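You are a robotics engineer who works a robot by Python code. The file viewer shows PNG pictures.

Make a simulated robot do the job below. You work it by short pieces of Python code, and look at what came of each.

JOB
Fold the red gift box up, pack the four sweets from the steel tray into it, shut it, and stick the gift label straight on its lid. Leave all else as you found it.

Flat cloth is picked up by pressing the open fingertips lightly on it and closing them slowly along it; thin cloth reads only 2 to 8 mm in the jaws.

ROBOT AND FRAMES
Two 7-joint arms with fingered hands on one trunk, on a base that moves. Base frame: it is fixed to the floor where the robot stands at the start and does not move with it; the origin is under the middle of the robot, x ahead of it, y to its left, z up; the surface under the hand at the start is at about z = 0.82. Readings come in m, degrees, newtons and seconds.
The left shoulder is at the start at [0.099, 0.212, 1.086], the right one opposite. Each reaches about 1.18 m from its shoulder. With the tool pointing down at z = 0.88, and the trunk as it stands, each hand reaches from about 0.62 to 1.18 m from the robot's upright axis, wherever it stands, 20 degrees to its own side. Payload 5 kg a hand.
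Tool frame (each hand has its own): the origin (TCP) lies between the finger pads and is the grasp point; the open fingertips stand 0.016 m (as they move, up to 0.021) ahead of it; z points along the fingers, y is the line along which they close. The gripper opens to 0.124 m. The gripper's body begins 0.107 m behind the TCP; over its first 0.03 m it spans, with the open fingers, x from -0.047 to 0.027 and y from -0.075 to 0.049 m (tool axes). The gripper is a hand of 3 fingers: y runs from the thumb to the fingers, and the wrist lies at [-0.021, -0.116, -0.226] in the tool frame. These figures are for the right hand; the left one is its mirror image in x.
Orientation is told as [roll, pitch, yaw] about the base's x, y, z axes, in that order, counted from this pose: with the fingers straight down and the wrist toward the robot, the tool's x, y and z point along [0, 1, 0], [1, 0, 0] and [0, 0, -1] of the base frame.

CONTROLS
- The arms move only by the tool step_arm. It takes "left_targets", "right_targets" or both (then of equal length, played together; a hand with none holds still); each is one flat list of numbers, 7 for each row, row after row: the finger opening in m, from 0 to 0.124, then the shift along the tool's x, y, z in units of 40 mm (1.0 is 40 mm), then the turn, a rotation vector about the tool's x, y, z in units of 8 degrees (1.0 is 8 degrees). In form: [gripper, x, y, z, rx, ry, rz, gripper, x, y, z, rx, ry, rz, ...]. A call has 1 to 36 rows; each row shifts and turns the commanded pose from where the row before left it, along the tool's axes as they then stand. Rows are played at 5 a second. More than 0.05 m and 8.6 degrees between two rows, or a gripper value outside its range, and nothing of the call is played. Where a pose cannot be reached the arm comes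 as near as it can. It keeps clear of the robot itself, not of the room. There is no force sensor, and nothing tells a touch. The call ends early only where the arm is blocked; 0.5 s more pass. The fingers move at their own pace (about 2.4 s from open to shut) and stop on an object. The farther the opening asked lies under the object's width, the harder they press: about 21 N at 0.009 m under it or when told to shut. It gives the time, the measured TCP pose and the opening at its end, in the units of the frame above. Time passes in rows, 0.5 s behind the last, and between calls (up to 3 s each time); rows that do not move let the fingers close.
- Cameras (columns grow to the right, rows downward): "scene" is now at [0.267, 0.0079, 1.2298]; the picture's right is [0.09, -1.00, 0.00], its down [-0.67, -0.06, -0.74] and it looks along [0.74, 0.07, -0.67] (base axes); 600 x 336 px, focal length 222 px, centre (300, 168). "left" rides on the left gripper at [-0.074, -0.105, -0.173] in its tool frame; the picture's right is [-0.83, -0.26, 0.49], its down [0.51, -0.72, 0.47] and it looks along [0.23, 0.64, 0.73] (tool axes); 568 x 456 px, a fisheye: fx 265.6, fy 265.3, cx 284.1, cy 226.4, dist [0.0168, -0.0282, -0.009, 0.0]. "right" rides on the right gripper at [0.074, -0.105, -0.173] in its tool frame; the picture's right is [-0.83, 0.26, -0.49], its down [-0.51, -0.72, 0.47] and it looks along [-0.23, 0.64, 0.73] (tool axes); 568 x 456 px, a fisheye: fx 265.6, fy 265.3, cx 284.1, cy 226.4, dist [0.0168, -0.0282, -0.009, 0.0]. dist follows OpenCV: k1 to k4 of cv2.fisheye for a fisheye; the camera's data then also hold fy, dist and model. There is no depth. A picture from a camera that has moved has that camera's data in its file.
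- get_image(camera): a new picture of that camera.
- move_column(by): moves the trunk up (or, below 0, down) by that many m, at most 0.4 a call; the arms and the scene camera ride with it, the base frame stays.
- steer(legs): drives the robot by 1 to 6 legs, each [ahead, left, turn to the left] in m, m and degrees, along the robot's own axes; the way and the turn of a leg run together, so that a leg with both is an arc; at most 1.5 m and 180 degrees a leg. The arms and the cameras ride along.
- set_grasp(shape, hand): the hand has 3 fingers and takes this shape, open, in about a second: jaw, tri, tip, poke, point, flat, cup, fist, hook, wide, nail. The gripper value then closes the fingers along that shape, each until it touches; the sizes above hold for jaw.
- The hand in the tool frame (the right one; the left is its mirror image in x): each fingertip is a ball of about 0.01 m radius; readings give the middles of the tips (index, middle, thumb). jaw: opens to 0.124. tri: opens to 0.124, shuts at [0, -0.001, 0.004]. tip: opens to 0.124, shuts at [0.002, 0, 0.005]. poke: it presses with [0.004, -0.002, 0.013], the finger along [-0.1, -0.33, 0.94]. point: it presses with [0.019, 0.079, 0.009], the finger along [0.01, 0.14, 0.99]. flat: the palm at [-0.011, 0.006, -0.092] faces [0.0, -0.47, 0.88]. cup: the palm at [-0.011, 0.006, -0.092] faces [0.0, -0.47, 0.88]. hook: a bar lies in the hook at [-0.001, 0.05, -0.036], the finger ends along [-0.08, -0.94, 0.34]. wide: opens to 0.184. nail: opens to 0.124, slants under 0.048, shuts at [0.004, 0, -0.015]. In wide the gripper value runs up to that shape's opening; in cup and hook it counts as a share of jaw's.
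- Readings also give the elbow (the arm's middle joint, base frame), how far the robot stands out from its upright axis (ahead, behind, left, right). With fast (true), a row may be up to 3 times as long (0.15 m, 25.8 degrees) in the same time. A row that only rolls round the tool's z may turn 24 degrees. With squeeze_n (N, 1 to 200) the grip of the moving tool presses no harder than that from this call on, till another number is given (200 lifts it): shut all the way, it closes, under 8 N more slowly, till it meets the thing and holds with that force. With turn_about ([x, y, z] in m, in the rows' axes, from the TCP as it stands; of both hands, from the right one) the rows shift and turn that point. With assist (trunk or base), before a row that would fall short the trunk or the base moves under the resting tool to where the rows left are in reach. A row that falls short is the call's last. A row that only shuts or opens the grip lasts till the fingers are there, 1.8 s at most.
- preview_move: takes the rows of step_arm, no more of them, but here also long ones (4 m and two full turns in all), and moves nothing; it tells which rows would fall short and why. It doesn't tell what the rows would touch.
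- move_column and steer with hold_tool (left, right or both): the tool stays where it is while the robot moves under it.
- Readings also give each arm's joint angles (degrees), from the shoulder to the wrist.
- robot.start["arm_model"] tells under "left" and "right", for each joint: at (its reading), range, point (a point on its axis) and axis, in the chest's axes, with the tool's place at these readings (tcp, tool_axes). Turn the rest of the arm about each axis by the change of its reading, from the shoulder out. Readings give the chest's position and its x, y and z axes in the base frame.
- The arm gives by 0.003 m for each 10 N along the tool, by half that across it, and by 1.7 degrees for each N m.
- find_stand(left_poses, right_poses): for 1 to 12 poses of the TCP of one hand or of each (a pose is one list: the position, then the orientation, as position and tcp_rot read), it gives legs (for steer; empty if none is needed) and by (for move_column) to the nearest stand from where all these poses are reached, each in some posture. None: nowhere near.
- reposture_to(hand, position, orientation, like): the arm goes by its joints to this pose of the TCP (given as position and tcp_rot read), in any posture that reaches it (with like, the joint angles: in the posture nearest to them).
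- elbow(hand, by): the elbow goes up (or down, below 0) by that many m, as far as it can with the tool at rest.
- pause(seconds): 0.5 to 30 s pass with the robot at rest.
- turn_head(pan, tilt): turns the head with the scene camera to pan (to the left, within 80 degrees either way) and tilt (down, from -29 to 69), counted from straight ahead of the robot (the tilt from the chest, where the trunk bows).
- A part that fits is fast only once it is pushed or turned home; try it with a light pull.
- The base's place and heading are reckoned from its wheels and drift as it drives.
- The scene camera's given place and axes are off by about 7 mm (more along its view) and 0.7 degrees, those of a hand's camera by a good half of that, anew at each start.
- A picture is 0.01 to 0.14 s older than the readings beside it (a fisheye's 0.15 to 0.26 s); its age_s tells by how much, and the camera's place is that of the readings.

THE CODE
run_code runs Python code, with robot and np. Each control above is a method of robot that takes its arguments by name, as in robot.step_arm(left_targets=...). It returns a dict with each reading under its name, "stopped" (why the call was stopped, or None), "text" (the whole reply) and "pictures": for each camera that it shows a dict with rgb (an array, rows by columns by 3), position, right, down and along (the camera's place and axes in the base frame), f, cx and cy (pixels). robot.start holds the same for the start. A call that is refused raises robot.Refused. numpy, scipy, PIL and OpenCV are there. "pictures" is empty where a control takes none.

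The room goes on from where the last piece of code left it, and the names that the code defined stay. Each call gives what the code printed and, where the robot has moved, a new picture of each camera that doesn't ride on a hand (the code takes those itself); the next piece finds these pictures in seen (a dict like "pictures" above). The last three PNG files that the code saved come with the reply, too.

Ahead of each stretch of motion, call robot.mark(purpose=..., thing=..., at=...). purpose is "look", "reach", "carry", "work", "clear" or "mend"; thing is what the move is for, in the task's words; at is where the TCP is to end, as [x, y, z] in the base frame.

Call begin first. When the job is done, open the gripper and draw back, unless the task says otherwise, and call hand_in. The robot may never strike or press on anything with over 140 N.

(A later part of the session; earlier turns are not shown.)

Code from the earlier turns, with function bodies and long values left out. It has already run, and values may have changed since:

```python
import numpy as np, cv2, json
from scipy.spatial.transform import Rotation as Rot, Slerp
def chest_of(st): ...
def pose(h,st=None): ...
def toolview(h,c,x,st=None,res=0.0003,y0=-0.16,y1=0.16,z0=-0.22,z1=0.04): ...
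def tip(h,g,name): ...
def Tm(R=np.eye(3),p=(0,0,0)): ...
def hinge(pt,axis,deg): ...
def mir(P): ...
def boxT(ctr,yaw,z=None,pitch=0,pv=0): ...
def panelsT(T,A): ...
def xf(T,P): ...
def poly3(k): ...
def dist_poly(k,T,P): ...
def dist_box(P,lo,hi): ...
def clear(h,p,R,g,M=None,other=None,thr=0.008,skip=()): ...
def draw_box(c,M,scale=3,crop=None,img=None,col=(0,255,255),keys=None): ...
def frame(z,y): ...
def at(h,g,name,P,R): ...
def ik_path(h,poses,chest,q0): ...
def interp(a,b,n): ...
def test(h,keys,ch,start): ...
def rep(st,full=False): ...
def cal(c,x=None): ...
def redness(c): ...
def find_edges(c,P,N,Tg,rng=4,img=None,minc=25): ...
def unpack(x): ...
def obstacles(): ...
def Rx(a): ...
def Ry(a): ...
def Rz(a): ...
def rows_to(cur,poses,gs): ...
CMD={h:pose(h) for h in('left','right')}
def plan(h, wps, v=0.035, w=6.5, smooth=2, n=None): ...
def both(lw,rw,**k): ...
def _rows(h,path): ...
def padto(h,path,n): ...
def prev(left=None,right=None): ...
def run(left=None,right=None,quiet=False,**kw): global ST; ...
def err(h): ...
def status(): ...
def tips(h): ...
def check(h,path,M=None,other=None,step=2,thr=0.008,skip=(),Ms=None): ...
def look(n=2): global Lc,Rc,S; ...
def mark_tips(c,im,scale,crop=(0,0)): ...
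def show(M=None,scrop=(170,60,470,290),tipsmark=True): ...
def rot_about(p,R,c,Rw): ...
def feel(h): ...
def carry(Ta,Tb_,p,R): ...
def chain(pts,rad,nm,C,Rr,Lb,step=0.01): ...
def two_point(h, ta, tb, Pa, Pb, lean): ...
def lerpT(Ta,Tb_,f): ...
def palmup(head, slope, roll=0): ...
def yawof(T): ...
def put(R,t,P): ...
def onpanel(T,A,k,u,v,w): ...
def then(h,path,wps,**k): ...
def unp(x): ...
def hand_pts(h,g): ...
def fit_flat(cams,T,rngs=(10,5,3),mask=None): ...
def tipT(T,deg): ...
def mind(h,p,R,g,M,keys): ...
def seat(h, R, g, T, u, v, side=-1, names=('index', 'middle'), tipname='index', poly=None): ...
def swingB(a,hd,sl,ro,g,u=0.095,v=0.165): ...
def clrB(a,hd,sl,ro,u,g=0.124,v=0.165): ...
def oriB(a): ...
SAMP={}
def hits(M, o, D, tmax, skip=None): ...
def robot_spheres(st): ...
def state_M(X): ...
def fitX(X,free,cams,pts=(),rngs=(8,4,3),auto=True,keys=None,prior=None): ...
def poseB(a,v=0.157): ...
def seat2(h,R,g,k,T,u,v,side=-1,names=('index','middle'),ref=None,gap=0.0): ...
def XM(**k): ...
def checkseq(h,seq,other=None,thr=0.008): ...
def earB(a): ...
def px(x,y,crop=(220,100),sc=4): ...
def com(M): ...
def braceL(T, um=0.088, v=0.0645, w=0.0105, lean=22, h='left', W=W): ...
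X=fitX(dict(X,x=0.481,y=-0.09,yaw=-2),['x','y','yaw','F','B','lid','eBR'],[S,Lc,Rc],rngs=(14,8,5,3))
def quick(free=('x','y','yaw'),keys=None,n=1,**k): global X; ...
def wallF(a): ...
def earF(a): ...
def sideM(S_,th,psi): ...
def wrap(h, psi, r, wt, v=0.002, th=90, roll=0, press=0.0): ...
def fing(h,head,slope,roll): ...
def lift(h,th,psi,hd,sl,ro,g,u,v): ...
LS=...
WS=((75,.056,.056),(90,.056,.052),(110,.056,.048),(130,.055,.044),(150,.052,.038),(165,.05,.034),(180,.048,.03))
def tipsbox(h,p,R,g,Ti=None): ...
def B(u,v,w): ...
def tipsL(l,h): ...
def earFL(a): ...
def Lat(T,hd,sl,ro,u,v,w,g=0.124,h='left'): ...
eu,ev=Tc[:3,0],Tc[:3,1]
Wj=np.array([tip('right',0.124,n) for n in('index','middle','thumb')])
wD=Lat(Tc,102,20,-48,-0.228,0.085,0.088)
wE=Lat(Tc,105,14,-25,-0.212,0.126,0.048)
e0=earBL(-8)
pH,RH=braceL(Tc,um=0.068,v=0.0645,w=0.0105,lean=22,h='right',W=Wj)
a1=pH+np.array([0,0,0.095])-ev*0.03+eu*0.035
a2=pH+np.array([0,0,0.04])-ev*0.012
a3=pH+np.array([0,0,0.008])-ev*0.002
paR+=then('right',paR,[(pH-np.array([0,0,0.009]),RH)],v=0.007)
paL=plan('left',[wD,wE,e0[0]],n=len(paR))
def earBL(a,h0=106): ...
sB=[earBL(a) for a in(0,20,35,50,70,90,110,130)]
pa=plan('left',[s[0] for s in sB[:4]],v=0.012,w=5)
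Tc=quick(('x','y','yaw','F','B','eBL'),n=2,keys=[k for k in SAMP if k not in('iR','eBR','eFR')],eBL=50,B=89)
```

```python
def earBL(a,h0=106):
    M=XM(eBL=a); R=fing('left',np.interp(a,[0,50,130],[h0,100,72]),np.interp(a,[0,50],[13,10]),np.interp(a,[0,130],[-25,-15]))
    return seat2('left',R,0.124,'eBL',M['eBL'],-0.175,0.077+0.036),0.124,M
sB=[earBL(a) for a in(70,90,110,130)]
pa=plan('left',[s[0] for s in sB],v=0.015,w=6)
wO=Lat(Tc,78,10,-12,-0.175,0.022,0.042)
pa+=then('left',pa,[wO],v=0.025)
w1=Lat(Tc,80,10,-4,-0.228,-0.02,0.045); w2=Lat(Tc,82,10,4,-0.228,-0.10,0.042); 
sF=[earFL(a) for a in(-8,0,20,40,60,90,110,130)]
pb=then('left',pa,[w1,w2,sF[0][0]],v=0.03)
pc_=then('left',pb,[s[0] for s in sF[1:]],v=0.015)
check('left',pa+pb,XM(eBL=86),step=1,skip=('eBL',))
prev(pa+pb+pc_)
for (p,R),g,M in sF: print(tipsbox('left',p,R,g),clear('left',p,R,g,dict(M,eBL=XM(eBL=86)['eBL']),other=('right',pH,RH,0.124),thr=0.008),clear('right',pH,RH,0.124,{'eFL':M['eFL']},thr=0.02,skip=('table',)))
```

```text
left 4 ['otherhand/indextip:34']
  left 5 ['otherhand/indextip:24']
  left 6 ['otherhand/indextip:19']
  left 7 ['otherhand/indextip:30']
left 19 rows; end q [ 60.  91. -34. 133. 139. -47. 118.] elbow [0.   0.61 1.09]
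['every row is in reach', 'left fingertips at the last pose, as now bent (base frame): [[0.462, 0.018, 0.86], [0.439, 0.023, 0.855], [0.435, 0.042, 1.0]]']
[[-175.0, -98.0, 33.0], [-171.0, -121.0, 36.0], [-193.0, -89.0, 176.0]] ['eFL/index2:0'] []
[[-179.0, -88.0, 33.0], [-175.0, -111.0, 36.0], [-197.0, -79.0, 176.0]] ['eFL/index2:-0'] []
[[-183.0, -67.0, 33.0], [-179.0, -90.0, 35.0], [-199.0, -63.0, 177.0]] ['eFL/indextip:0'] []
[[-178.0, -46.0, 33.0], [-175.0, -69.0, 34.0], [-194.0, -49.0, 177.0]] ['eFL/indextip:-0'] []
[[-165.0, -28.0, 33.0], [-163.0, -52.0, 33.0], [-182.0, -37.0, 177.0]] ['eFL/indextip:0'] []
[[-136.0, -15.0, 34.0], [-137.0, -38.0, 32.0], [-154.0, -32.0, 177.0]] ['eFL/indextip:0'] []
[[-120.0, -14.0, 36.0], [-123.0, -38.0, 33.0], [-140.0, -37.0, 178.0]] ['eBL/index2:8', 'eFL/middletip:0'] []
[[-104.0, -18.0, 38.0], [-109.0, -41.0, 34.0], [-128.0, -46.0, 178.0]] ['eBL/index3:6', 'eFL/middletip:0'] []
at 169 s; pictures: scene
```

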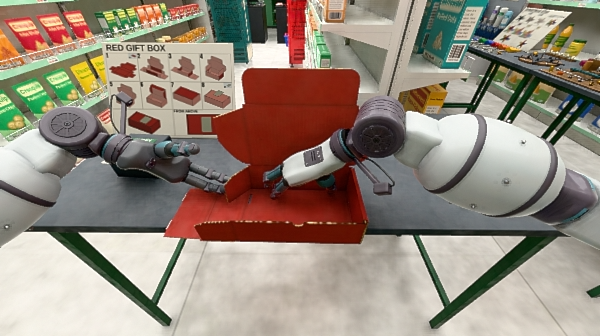

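```python
run(left=pa)
Tc=quick(('x','y','yaw','F','B','eBL'),n=2,keys=[k for k in SAMP if k not in('iR','eBR','eFR')],eBL=86); show(XM())
```

```text
left t 174.0 p [0.4773, 0.0939, 0.9314] err mm [-2.3 -1.6  0.4] deg [ 0.  -0.3 -0.1] w 0.1259 q [58, 77, -26, 127, 117, -46, 120] el [0.05, 0.59, 0.99]
right t 174.0 p [0.5358, -0.0901, 0.8376] err mm [-0.6  1.5 11.2] deg [ 0.5 -0.3 -0.3] w 0.1116 q [102, 46, -66, 121, 77, -59, -31] el [0.3, -0.62, 0.95]
{'x': 0.4807, 'y': -0.0867, 'yaw': -0.6, 'F': 85.7, 'B': 86.2, 'lid': 0.0, 'eBR': 90.0, 'eFR': 90.0, 'oR': 90.1, 'rR': 180.0, 'eBL': 79.4} med 0.33 {'base': 37, 'F': 76, 'lid': 6, 'tuck': 88, 'oR': 45, 'sR': 30, 'eBL': 22, 'eFL': 22, 'oL': 22, 'iL': 37, 'dL': 56, 'B': 10, 'dR': 25}
at 175 s; pictures: scene, s.png, l.png, r.png
```

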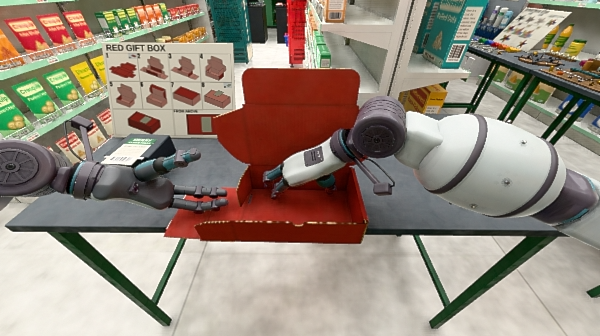

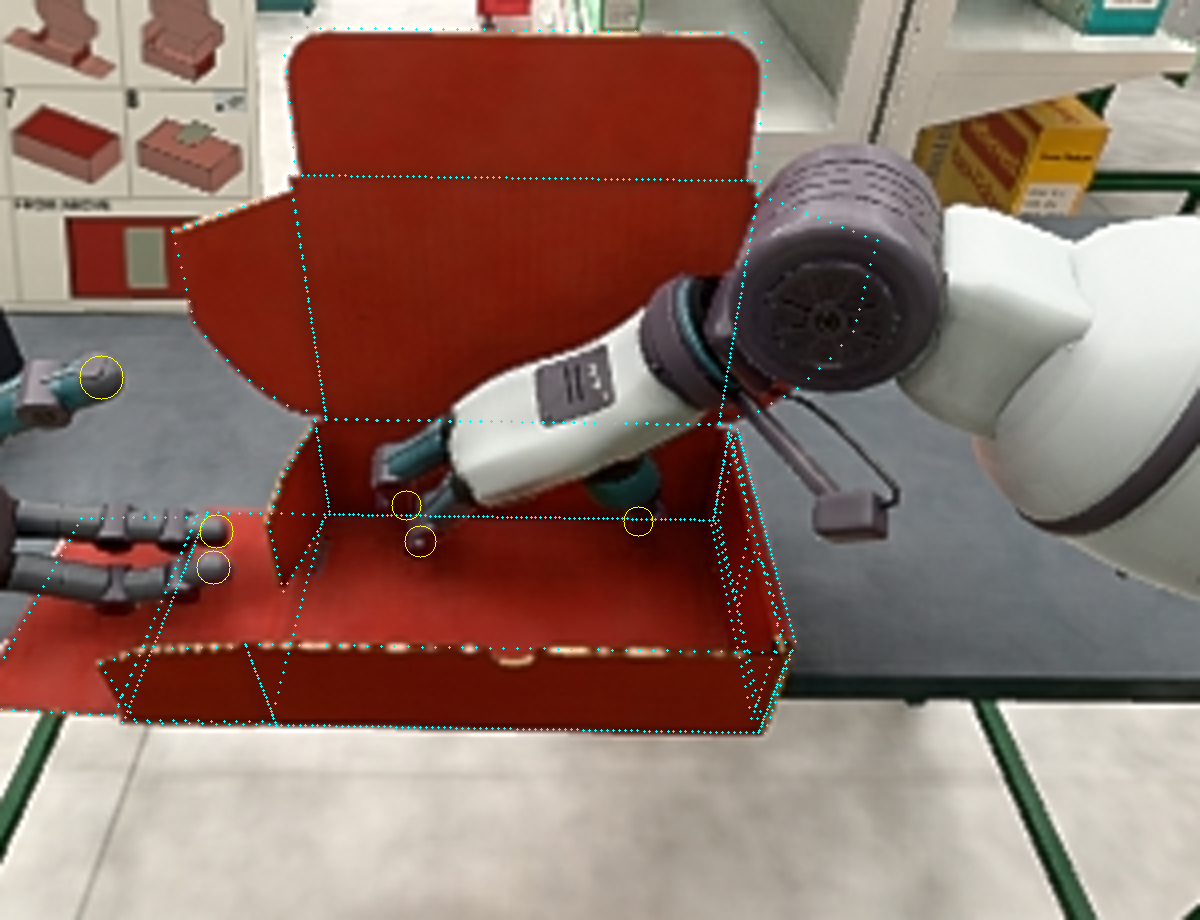

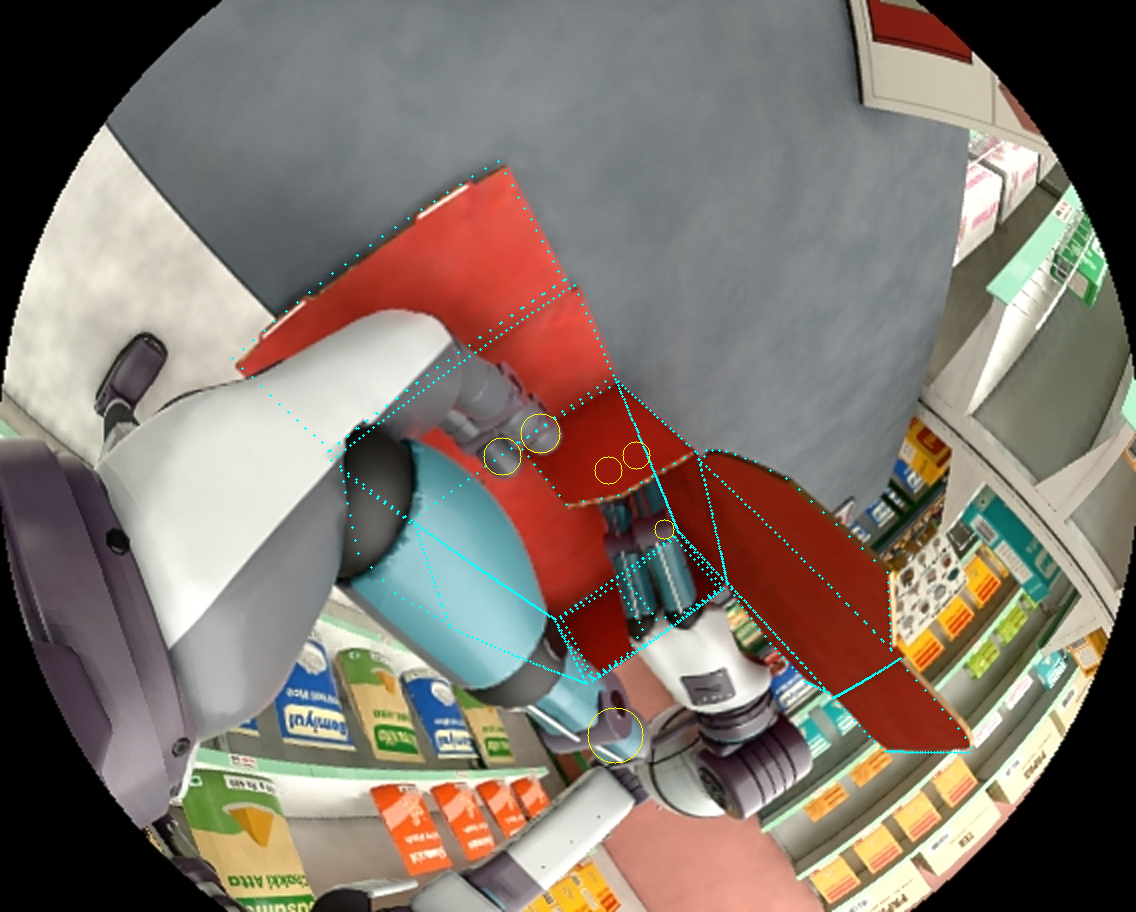

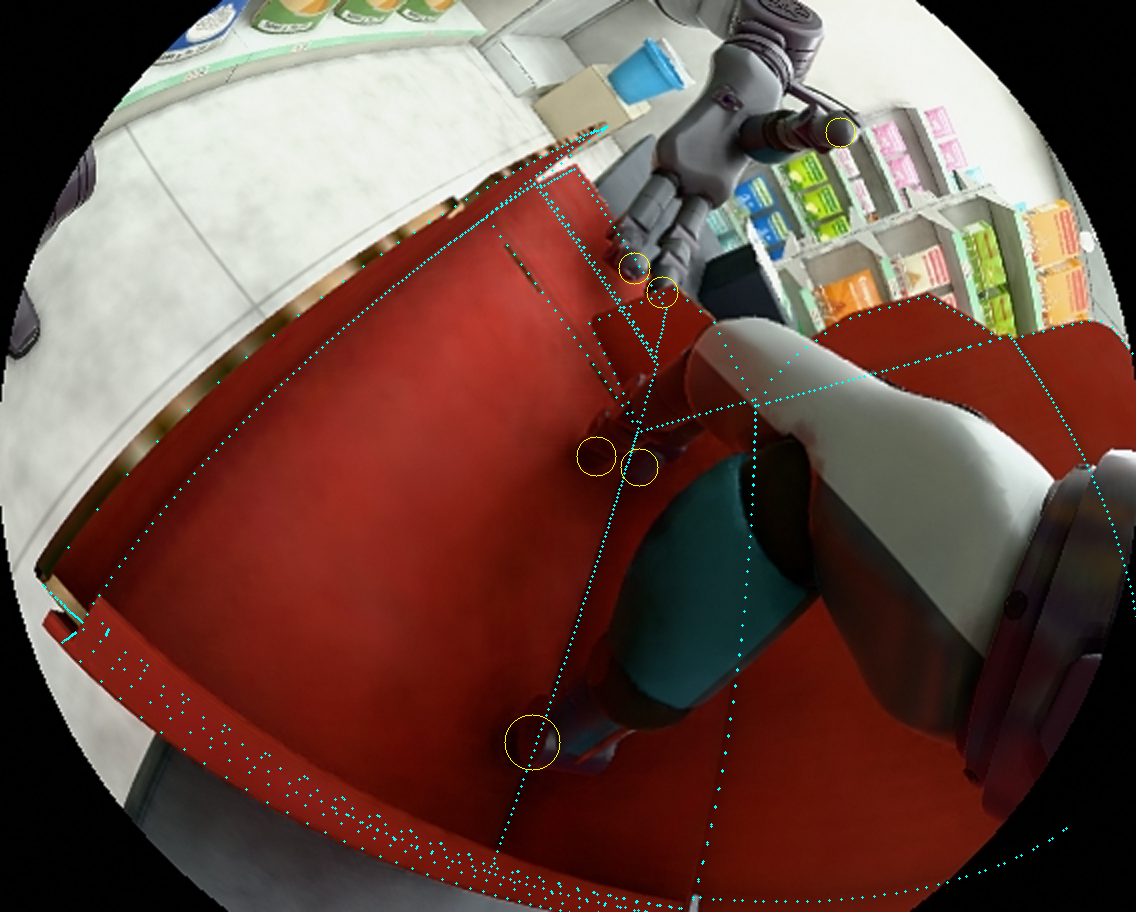

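```python
feel('right'); Ti=np.linalg.inv(Tc)
w1=Lat(Tc,80,10,-4,-0.228,-0.02,0.045); w2=Lat(Tc,82,10,4,-0.228,-0.10,0.042)
sF=[earFL(a) for a in(-10,0,20,40,60,90,110,133)]
robot.mark(purpose='work',thing='front-left ear of the red gift box',at=sF[-1][0][0].tolist())
pb=plan('left',[w1,w2,sF[0][0]],v=0.03)
pb+=then('left',pb,[s[0] for s in sF[1:5]],v=0.012,w=5)
pr=plan('right',[(CMD['right'][0]+[0,0,0.002],CMD['right'][1])],n=3)
run(left=pb,right=pr); feel('right')
Tc=quick(('x','y','yaw','F','B','eBL','eFL'),n=2,keys=[k for k in SAMP if k not in('iR','eBR','eFR')],eFL=60,F=89); show(XM())
```

```text
cmd z 0.8264 err [-0.6  1.5 11.2] [ 0.5 -0.3 -0.3] tips [0.832  0.8422 0.8336] [[7.7, 64.7, 5.7], [-15.9, 73.0, 4.7], [0.3, -71.6, 1.1]]
left t 178.1 p [0.4452, 0.09, 0.9245] err mm [-0.2  0.7 -1.1] deg [0.1 0.1 0.2] w 0.1223 q [56, 72, -21, 125, 123, -62, 124] el [0.06, 0.58, 0.95]
right t 178.1 p [0.5349, -0.0901, 0.838] err mm [-1.5  1.5  9.6] deg [ 0.4 -0.1 -0.3] w 0.1106 q [102, 46, -66, 121, 78, -59, -31] el [0.31, -0.62, 0.96]
  cmd z 0.8284 err [-1.5  1.5  9.6] [ 0.4 -0.1 -0.3] tips [0.8309 0.8424 0.835 ] [[8.8, 64.1, 6.7], [-15.9, 73.0, 4.7], [-0.2, -71.1, 0.4]]
{'x': 0.481, 'y': -0.0869, 'yaw': -0.7, 'F': 87.2, 'B': 86.2, 'lid': 0.0, 'eBR': 90.0, 'eFR': 90.0, 'oR': 90.1, 'rR': 180.0, 'eBL': 79.3, 'eFL': 61.6} med 0.28 {'base': 37, 'F': 106, 'lid': 9, 'tuck': 81, 'oR': 43, 'sR': 28, 'eBL': 22, 'oL': 26, 'iL': 43, 'dL': 57, 'B': 10, 'dR': 25, 'eFL': 16}
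at 178 s; pictures: scene, s.png, l.png, r.png
```

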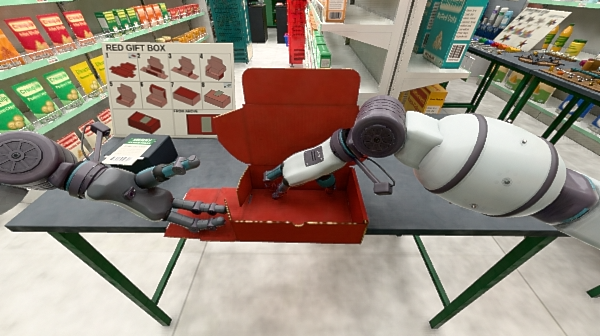

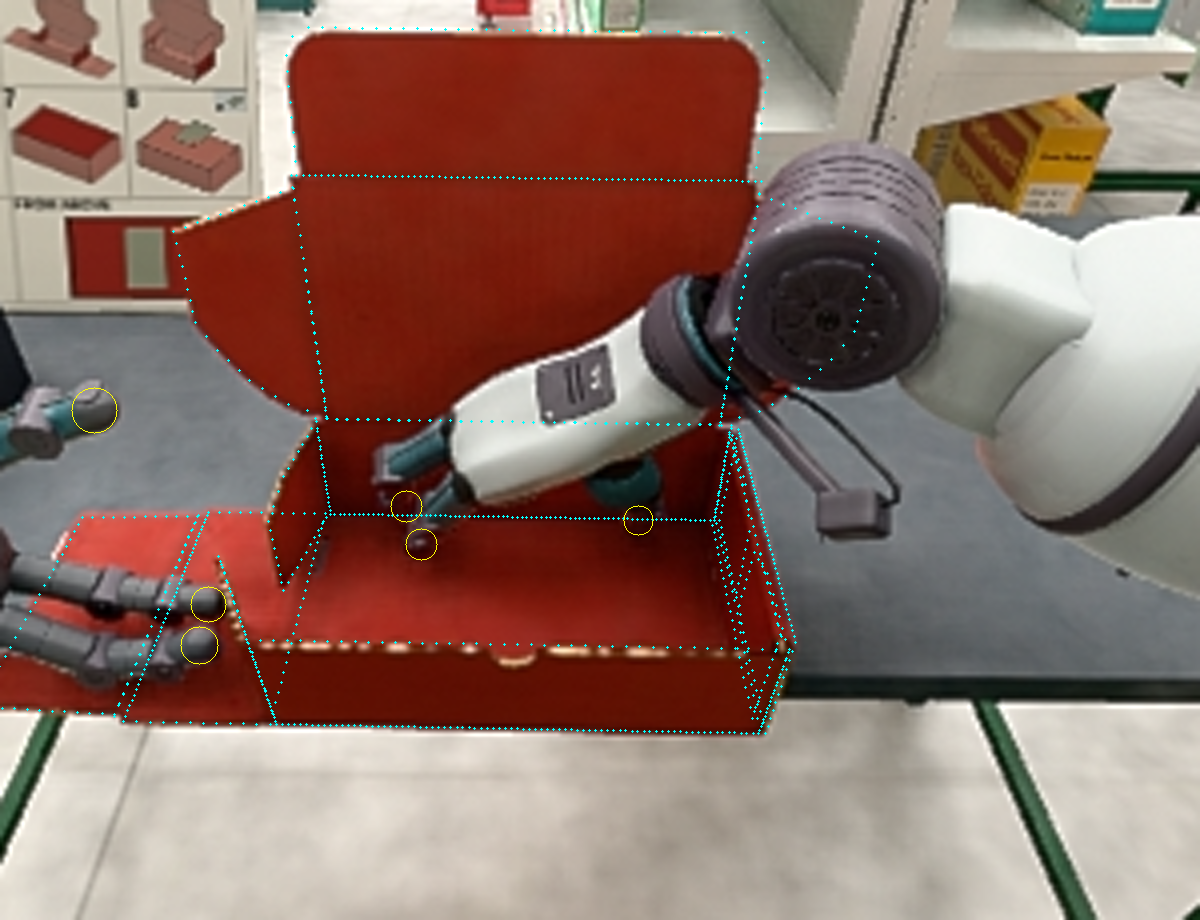

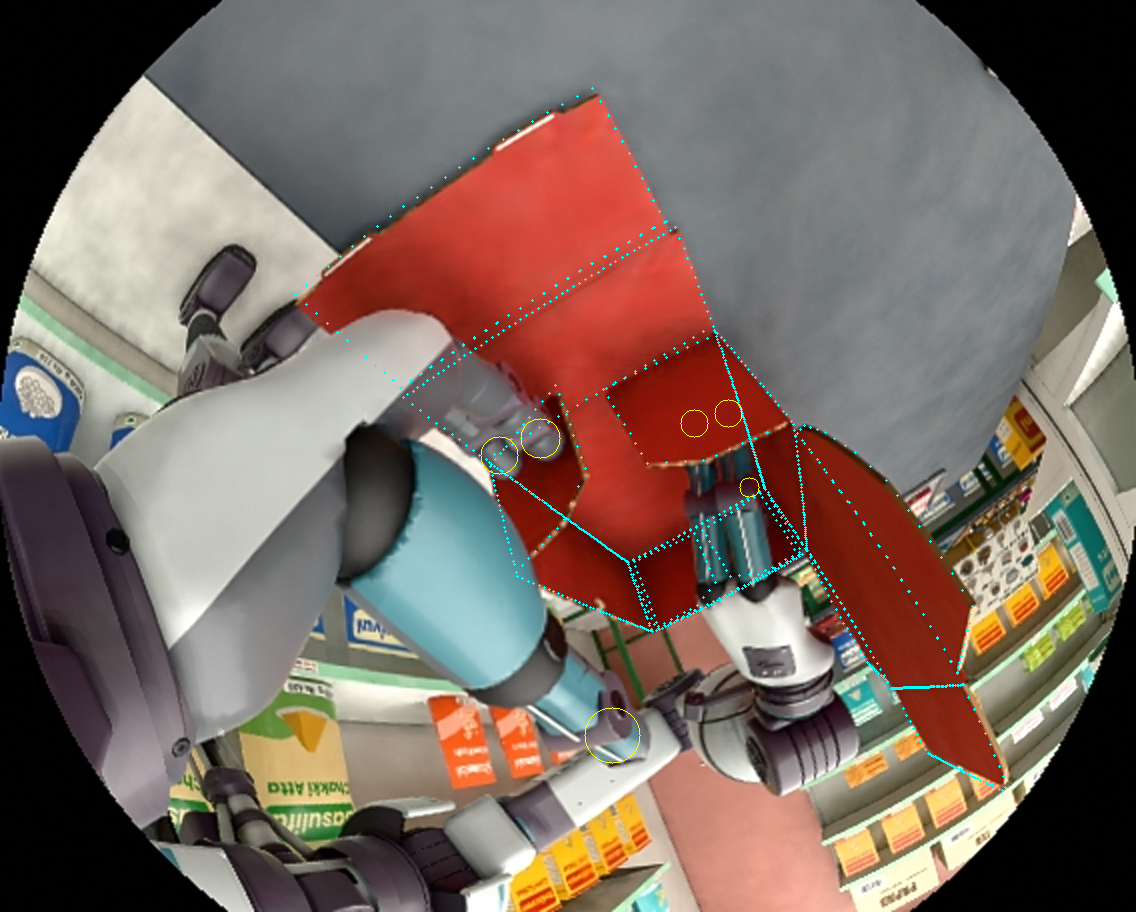

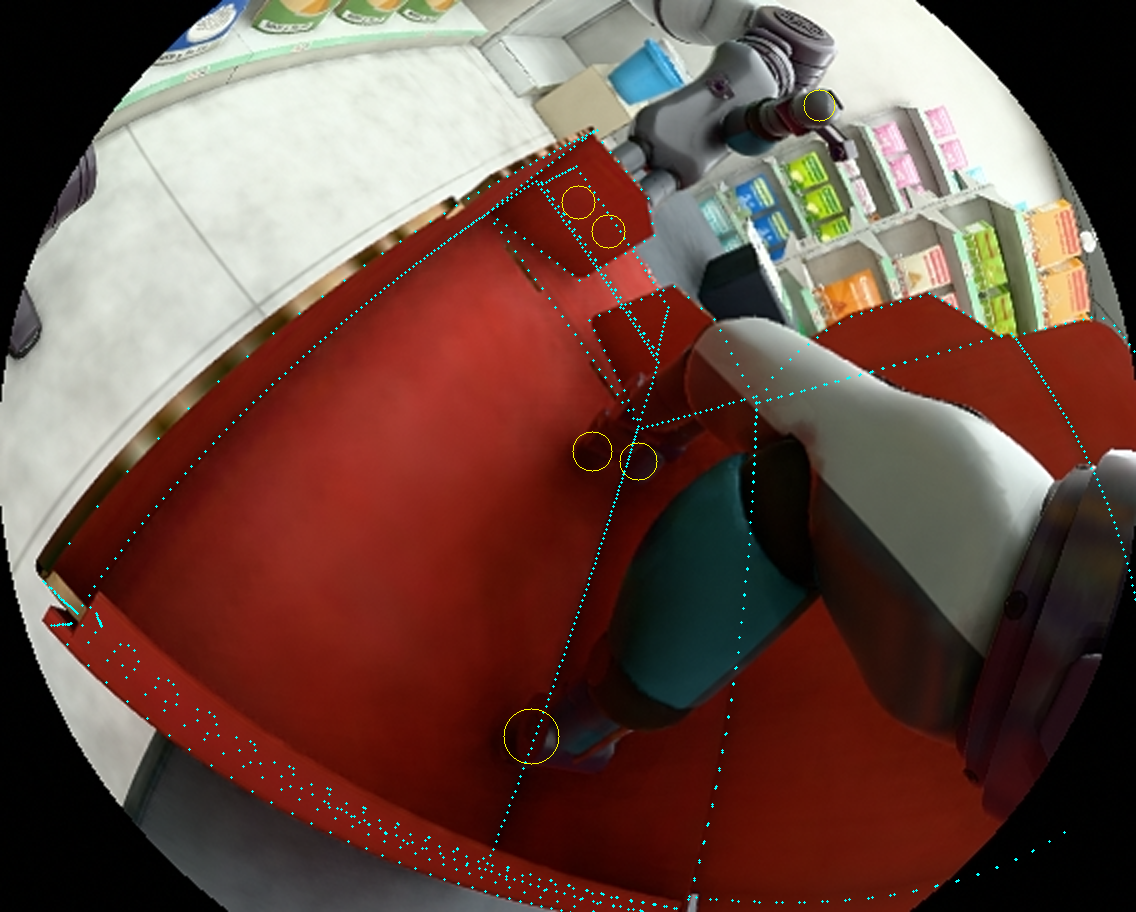

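```python
Ti=np.linalg.inv(Tc); eu,ev=Tc[:3,0],Tc[:3,1]
def earFL(a):
    M=XM(eFL=a); R=fing('left',np.interp(a,[0,60,130],[84,88,100]),10,np.interp(a,[0,60,130],[8,0,-10]))
    return seat2('left',R,0.124,'eFL',M['eFL'],-np.interp(a,[0,60,130],[0.177,0.175,0.170]),-0.077-0.034),0.124,M
sF=[earFL(a) for a in(75,90,110,131)]
for (p,R),g,M in sF: print(tipsbox('left',p,R,g),clear('left',p,R,g,M,other=('right',)+pose('right')+(0.124,),thr=0.01))
pa=plan('left',[s[0] for s in sF],v=0.015,w=6)
pa+=then('left',pa,[Lat(Tc,97,11,-12,-0.18,-0.028,0.043)],v=0.025)
# lift start
LSl=[(0,0,86,22,-25,0.124,0.266,-0.0635),(15,0,88,22,-30,0.124,0.266,-0.058)]+LS[2:]
sq=[lift('left',*a) for a in LSl]
for (p,R),g,M in sq[:3]: print(p.round(3),tipsbox('left',p,R,g),clear('left',p,R,g,M,thr=0.012))
g2=0.072; W2=np.array([tip('right',g2,n) for n in('index','middle','thumb')])
pH2,RH2=braceL(Tc,um=-0.014,v=0.018,w=0.0105,lean=10,h='right',W=W2)
print(pH2,tipsbox('right',pH2,RH2,g2),clear('right',pH2,RH2,g2,XM(),thr=0.02))
s2=[wrap('left',*a) for a in WS]
for (p,R),g,M in sq[5:]+s2: print(clear('left',p,R,g,M,other=('right',pH2,RH2,g2),thr=0.006),clear('right',pH2,RH2,g2,{'iL':M['iL']},thr=0.03,skip=('table',)))
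```

```text
[[-151.0, -23.0, 37.0], [-150.0, -47.0, 36.0], [-168.0, -36.0, 180.0]] ['eFL/indextip:-0']
[[-136.0, -19.0, 38.0], [-136.0, -43.0, 35.0], [-154.0, -37.0, 180.0]] ['eFL/indextip:0']
[[-121.0, -18.0, 38.0], [-123.0, -42.0, 35.0], [-141.0, -42.0, 180.0]] ['eFL/middletip:0']
[[-107.0, -22.0, 39.0], [-110.0, -45.0, 34.0], [-130.0, -51.0, 179.0]] ['eBL/index4:10', 'eFL/middletip:0']
[0.384 0.177 0.862] [[-266.0, -64.0, -21.0], [-267.0, -85.0, -31.0], [-254.0, -129.0, 107.0]] ['table/index5:5', 'iL/index3:0']
[0.385 0.179 0.902] [[-265.0, -58.0, 21.0], [-268.0, -79.0, 10.0], [-258.0, -134.0, 144.0]] ['iL/index2:-0']
[0.387 0.172 0.936] [[-249.0, -40.0, 71.0], [-257.0, -55.0, 54.0], [-259.0, -151.0, 163.0]] ['iL/indextip:0']
[ 0.48991776 -0.14899623  0.83668053] [[18.0, -5.0, 10.0], [14.0, 18.0, 15.0], [108.0, 18.0, 10.0]] ['table/indextip:1', 'base/indextip:-1', 'eBR/thumb6:-5', 'eFR/thumb6:5', 'oR/thumb7:-2', 'sR/thumb7:-8', 'iR/thumb7:-8']
['iL/indextip:0'] []
['iL/middletip:0'] []
['iL/indextip:0'] []
['eFL/thumbtip:5', 'oL/thumbtip:1', 'iL/indextip:0'] []
['eFL/thumbtip:5', 'oL/thumbtip:1', 'iL/indextip:0'] []
['eFL/thumbtip:5', 'oL/thumbtip:1', 'iL/indextip:0'] []
['eFL/thumbtip:5', 'oL/thumbtip:0', 'iL/indextip:0'] []
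['eBL/thumbtip:6', 'eFL/thumbtip:4', 'oL/thumbtip:0', 'iL/indextip:0'] []
['eBL/thumbtip:6', 'eFL/thumbtip:4', 'oL/thumbtip:0', 'iL/indextip:0'] []
['eBL/middletip:3', 'eFL/indextip:3', 'oL/thumbtip:0', 'iL/indextip:0'] []
at 178 s; pictures: none, as the robot has not moved
```

```python
pH2,RH2=braceL(Tc,um=0.002,v=0.018,w=0.0105,lean=10,h='right',W=W2)
print(pH2,tipsbox('right',pH2,RH2,g2),clear('right',pH2,RH2,g2,XM(),thr=0.02))
for (p,R),g,M in s2: print(clear('left',p,R,g,{},other=('right',pH2,RH2,g2),thr=0.006),end='')
LSl=[(0,0,84,22,-25,0.124,0.264,-0.0625),(15,0,87,22,-30,0.124,0.266,-0.058)]+LS[2:]
sq=[lift('left',*a) for a in LSl]
(p,R),g,M=sq[0]; print(tipsbox('left',p,R,g),clear('left',p,R,g,M,thr=0.012))
u1=Lat(Tc,90,16,-18,-0.235,-0.085,0.045); u2=Lat(Tc,84,22,-25,-0.26,-0.105,0.0); u3=Lat(Tc,84,22,-25,-0.263,-0.098,-0.026); u4=(p-np.array([0,0,0.006]),R)
pb=then('left',pa,[u1,u2,u3,u4],v=0.025)
pc_=then('left',pb,[(s[0][0],s[0][1],s[1]) for s in sq[1:]+s2],v=0.025)
check('left',pa+pb,XM(eFL=82),step=1,skip=('eFL',),thr=0.009)
prev(pa+pb); prev(pa+pb+pc_)
```

```text
[ 0.49012316 -0.13299755  0.83668053] [[2.0, -5.0, 10.0], [-2.0, 18.0, 15.0], [92.0, 18.0, 10.0]] ['table/indextip:1', 'base/indextip:-1', 'eBR/thumb6:11', 'eFR/thumb6:16', 'oR/thumb7:14', 'sR/thumb7:8', 'iR/thumb7:8']
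[][]['otherhand/middle1:28']['otherhand/middle2:25']['otherhand/middle5:27']['otherhand/middle5:31'][][[-264.0, -62.0, -23.0], [-264.0, -84.0, -33.0], [-250.0, -128.0, 106.0]] ['table/index2:5', 'iL/index3:0']
  left 17 ['iL/index3:6']
  left 18 ['table/index2:5', 'iL/index3:6']
left 19 rows; end q [  9.  69.  23. 131. 108. -62.  99.] elbow [-0.07  0.58  0.93]
['every row is in reach', 'left fingertips at the last pose, as now bent (base frame): [[0.416, 0.173, 0.803], [0.4, 0.179, 0.783], [0.356, 0.165, 0.92]]']
['every row is in reach', 'left fingertips at the last pose, as now bent (base frame): [[0.472, -0.02, 0.847], [0.495, -0.033, 0.85], [0.482, 0.111, 0.854]]']
at 181 s; pictures: scene
```

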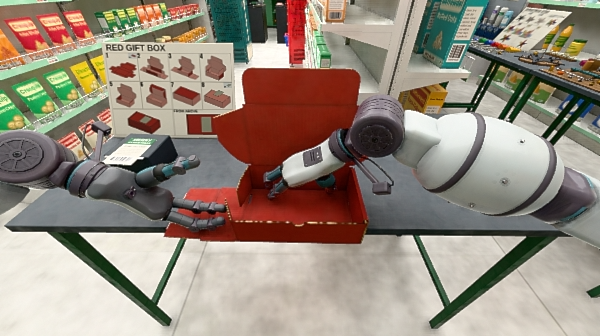

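```python
pr0,Rr0=CMD['right']
paR=[(pr0,Rr0,0.124)]*len(pa)
paR+=then('right',paR,[(pr0+[0,0,0.018]-ev*0.003,Rr0,0.124),((pr0+pH2)/2+[0,0,0.028],Slerp([0,1],Rot.from_matrix([Rr0,RH2]))(0.5).as_matrix(),0.095),(pH2+[0,0,0.012],RH2,g2)],v=0.02)
paR+=then('right',paR,[(pH2-[0,0,0.008],RH2,g2)],v=0.007)
check('right',paR[len(pa):],XM(eFL=84),step=1,thr=0.004,skip=('table','base'))
print(len(pa+pb),len(paR))
run(left=pa+pb,right=paR); feel('right')
Tc=quick(('x','y','yaw','F','B','eBL','eFL'),n=2,keys=[k for k in SAMP if k not in('iR','eBR','eFR')],eFL=84); show(XM())
print([(xf(np.linalg.inv(Tc),t)*1000).round(1).tolist() for t in tips('left')])
```

```text
right 11 rows; end q [100.  49. -64. 120.  93. -66. -38.] elbow [ 0.28 -0.64  0.96]
19 20
left t 187.3 p [0.3864, 0.1759, 0.8536] err mm [ 0.9  1.9 -1.2] deg [ 0.  -0.1  0.1] w 0.1262 q [45, 103, -33, 130, 140, -33, 73] el [-0.01, 0.6, 1.18]
right t 187.3 p [0.4911, -0.1322, 0.8398] err mm [ 1.   0.8 11.1] deg [-0.7 -0.4 -0.2] w 0.0714 q [103, 49, -65, 121, 93, -66, -36] el [0.29, -0.64, 0.96]
  cmd z 0.8287 err [ 1.   0.8 11.1] [-0.7 -0.4 -0.2] tips [0.8344 0.8391 0.8363] [[8.5, 44.8, 5.0], [-15.9, 45.9, 4.6], [-1.6, -46.5, 2.8]]
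{'x': 0.4805, 'y': -0.0865, 'yaw': -0.7, 'F': 86.3, 'B': 86.7, 'lid': 0.0, 'eBR': 90.0, 'eFR': 90.0, 'oR': 90.1, 'rR': 180.0, 'eBL': 79.1, 'eFL': 80.5} med 0.27 {'base': 59, 'F': 126, 'lid': 4, 'tuck': 50, 'oR': 63, 'sR': 18, 'eBL': 17, 'oL': 36, 'iL': 56, 'dL': 54, 'B': 10, 'dR': 29, 'eFL': 18}
[[-264.6, -61.1, -28.8], [-267.0, -82.0, -39.3], [-251.7, -126.4, 97.9]]
at 187 s; pictures: scene, s.png, l.png, r.png
```

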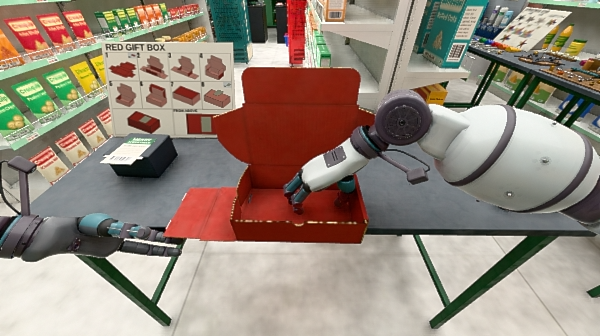

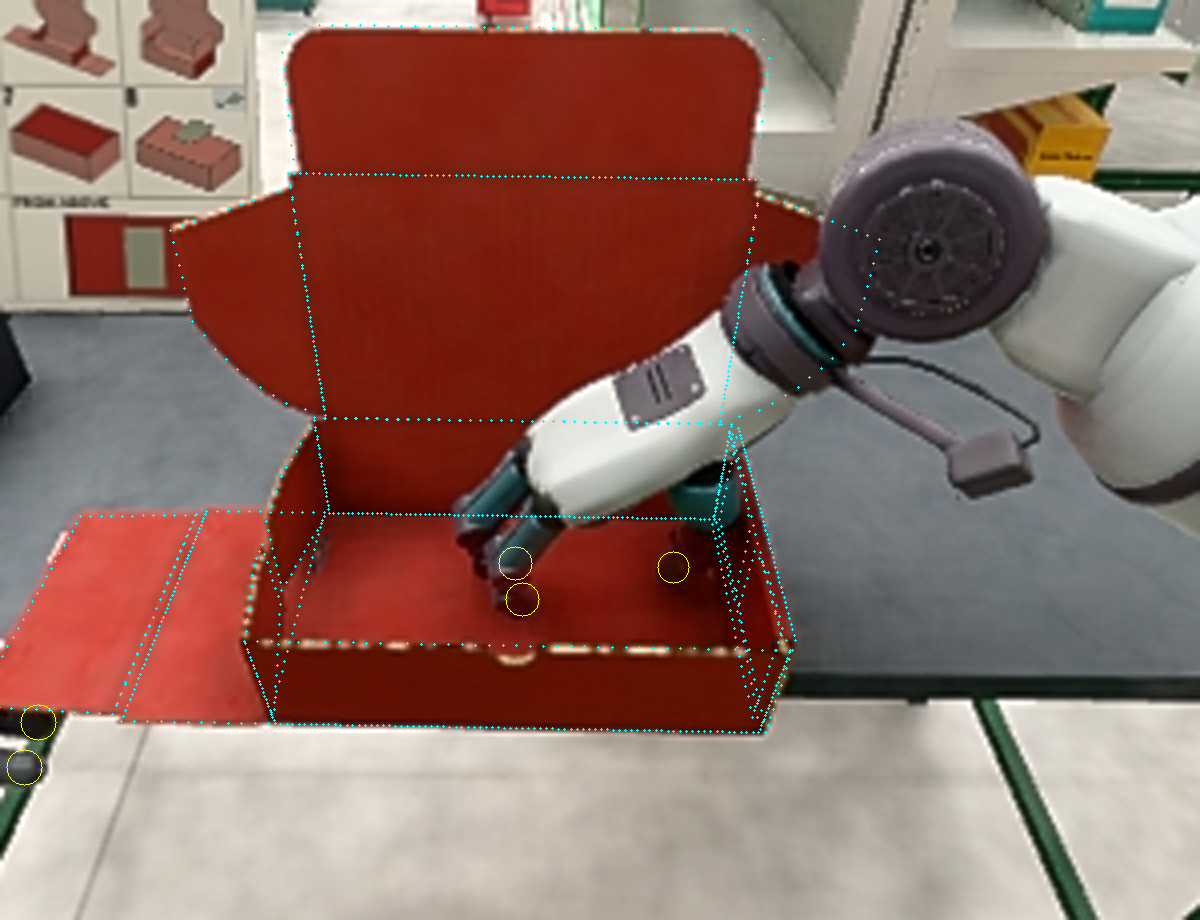

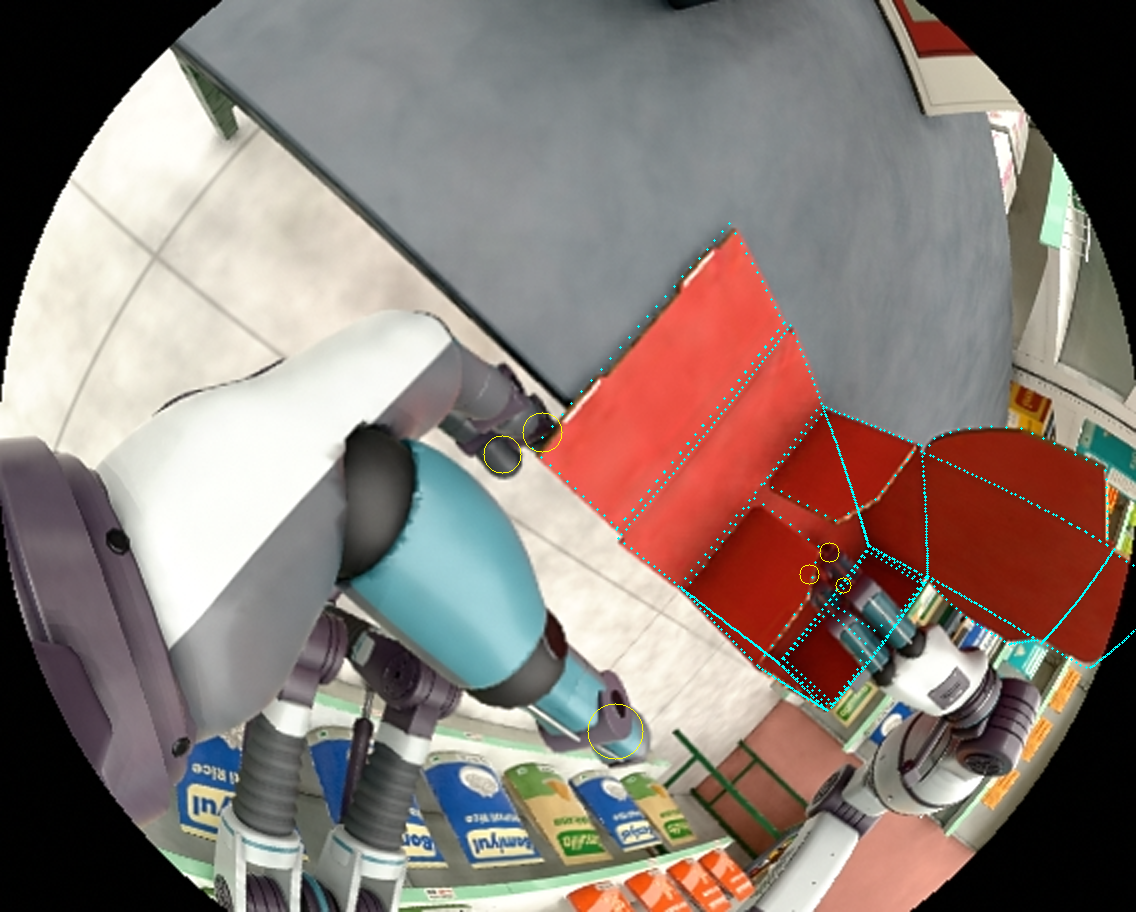

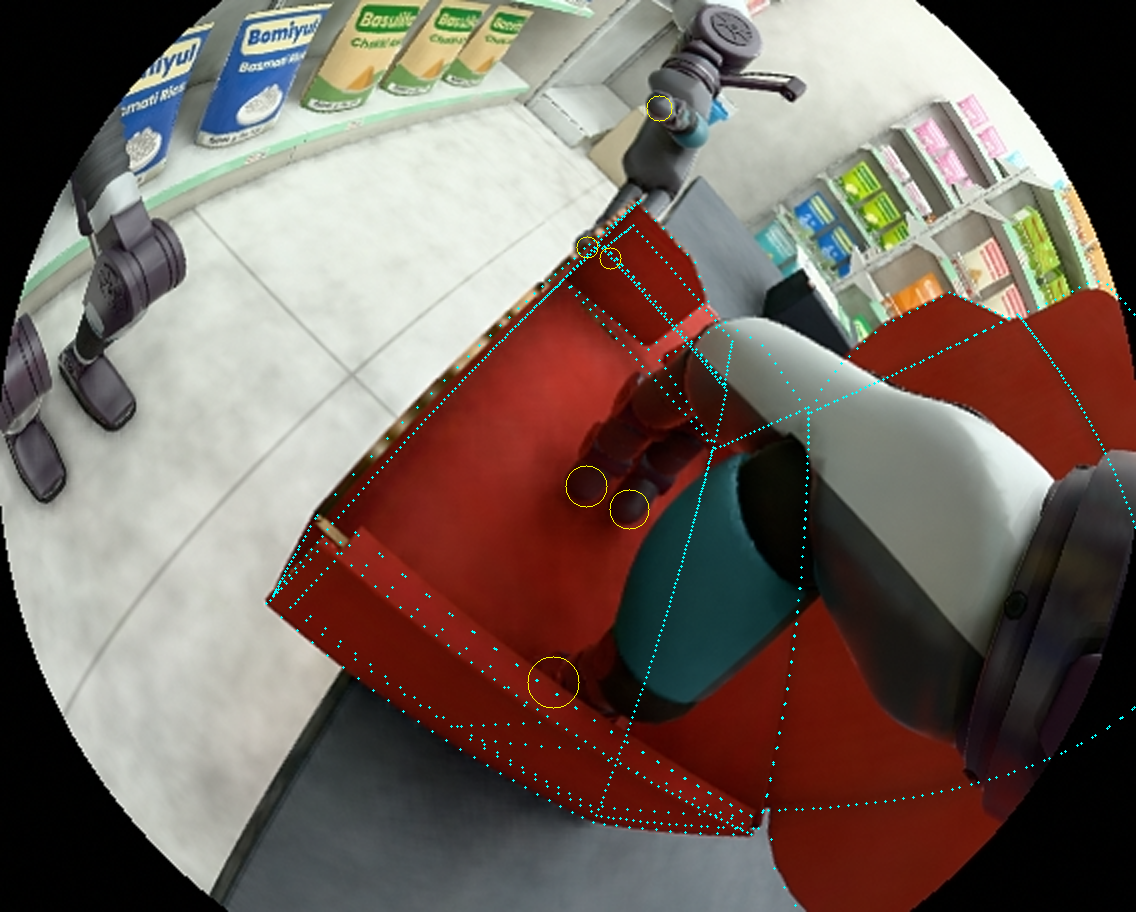

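```python
Ti=np.linalg.inv(Tc); eu,ev=Tc[:3,0],Tc[:3,1]
sq=[lift('left',*a) for a in LSl]
robot.mark(purpose='work',thing='left side wall of the red gift box',at=sq[5][0][0].tolist())
pa=plan('left',[(p,R,g) for (p,R),g,M in sq[:5]],v=0.02,w=6.5)
pr=plan('right',[(CMD['right'][0]+[0,0,0.002],CMD['right'][1])],n=3)
print(len(pa)); prev(pa)
run(left=pa,right=pr); feel('right')
Tc=quick(('x','y','yaw','oL','rL','F','B','eBL','eFL'),n=2,keys=[k for k in SAMP if k not in('iR','eBR','eFR')],oL=65,rL=16); show(XM())
```

```text
19
['every row is in reach', 'left fingertips at the last pose, as now bent (base frame): [[0.475, 0.092, 0.953], [0.489, 0.101, 0.936], [0.372, 0.183, 0.913]]']
left t 191.6 p [0.4278, 0.1406, 0.9306] err mm [-0.   0.8 -1.5] deg [-0.3 -0.1  0.3] w 0.1041 q [67, 82, -33, 121, 141, -48, -15] el [0.05, 0.6, 1.02]
right t 191.6 p [0.4911, -0.1338, 0.8392] err mm [ 1.  -0.8  8.5] deg [-0.5 -0.2  0.1] w 0.0741 q [103, 49, -65, 120, 94, -66, -37] el [0.29, -0.64, 0.97]
  cmd z 0.8307 err [ 1.  -0.8  8.5] [-0.5 -0.2  0.1] tips [0.8326 0.8386 0.8342] [[7.4, 43.9, 6.6], [-15.9, 45.9, 4.6], [2.4, -48.7, 3.4]]
{'x': 0.4787, 'y': -0.0896, 'yaw': -0.6, 'F': 86.2, 'B': 86.5, 'lid': 0.0, 'eBR': 90.0, 'eFR': 90.0, 'oR': 90.1, 'rR': 180.0, 'eBL': 85.2, 'eFL': 77.6, 'oL': 64.0, 'rL': 16.9} med 0.25 {'base': 102, 'F': 128, 'B': 1, 'lid': 4, 'tuck': 89, 'oR': 65, 'sR': 20, 'eBL': 5, 'oL': 24, 'iL': 46, 'dL': 40, 'dR': 8, 'eFL': 9}
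at 192 s; pictures: scene, s.png, l.png, r.png
```

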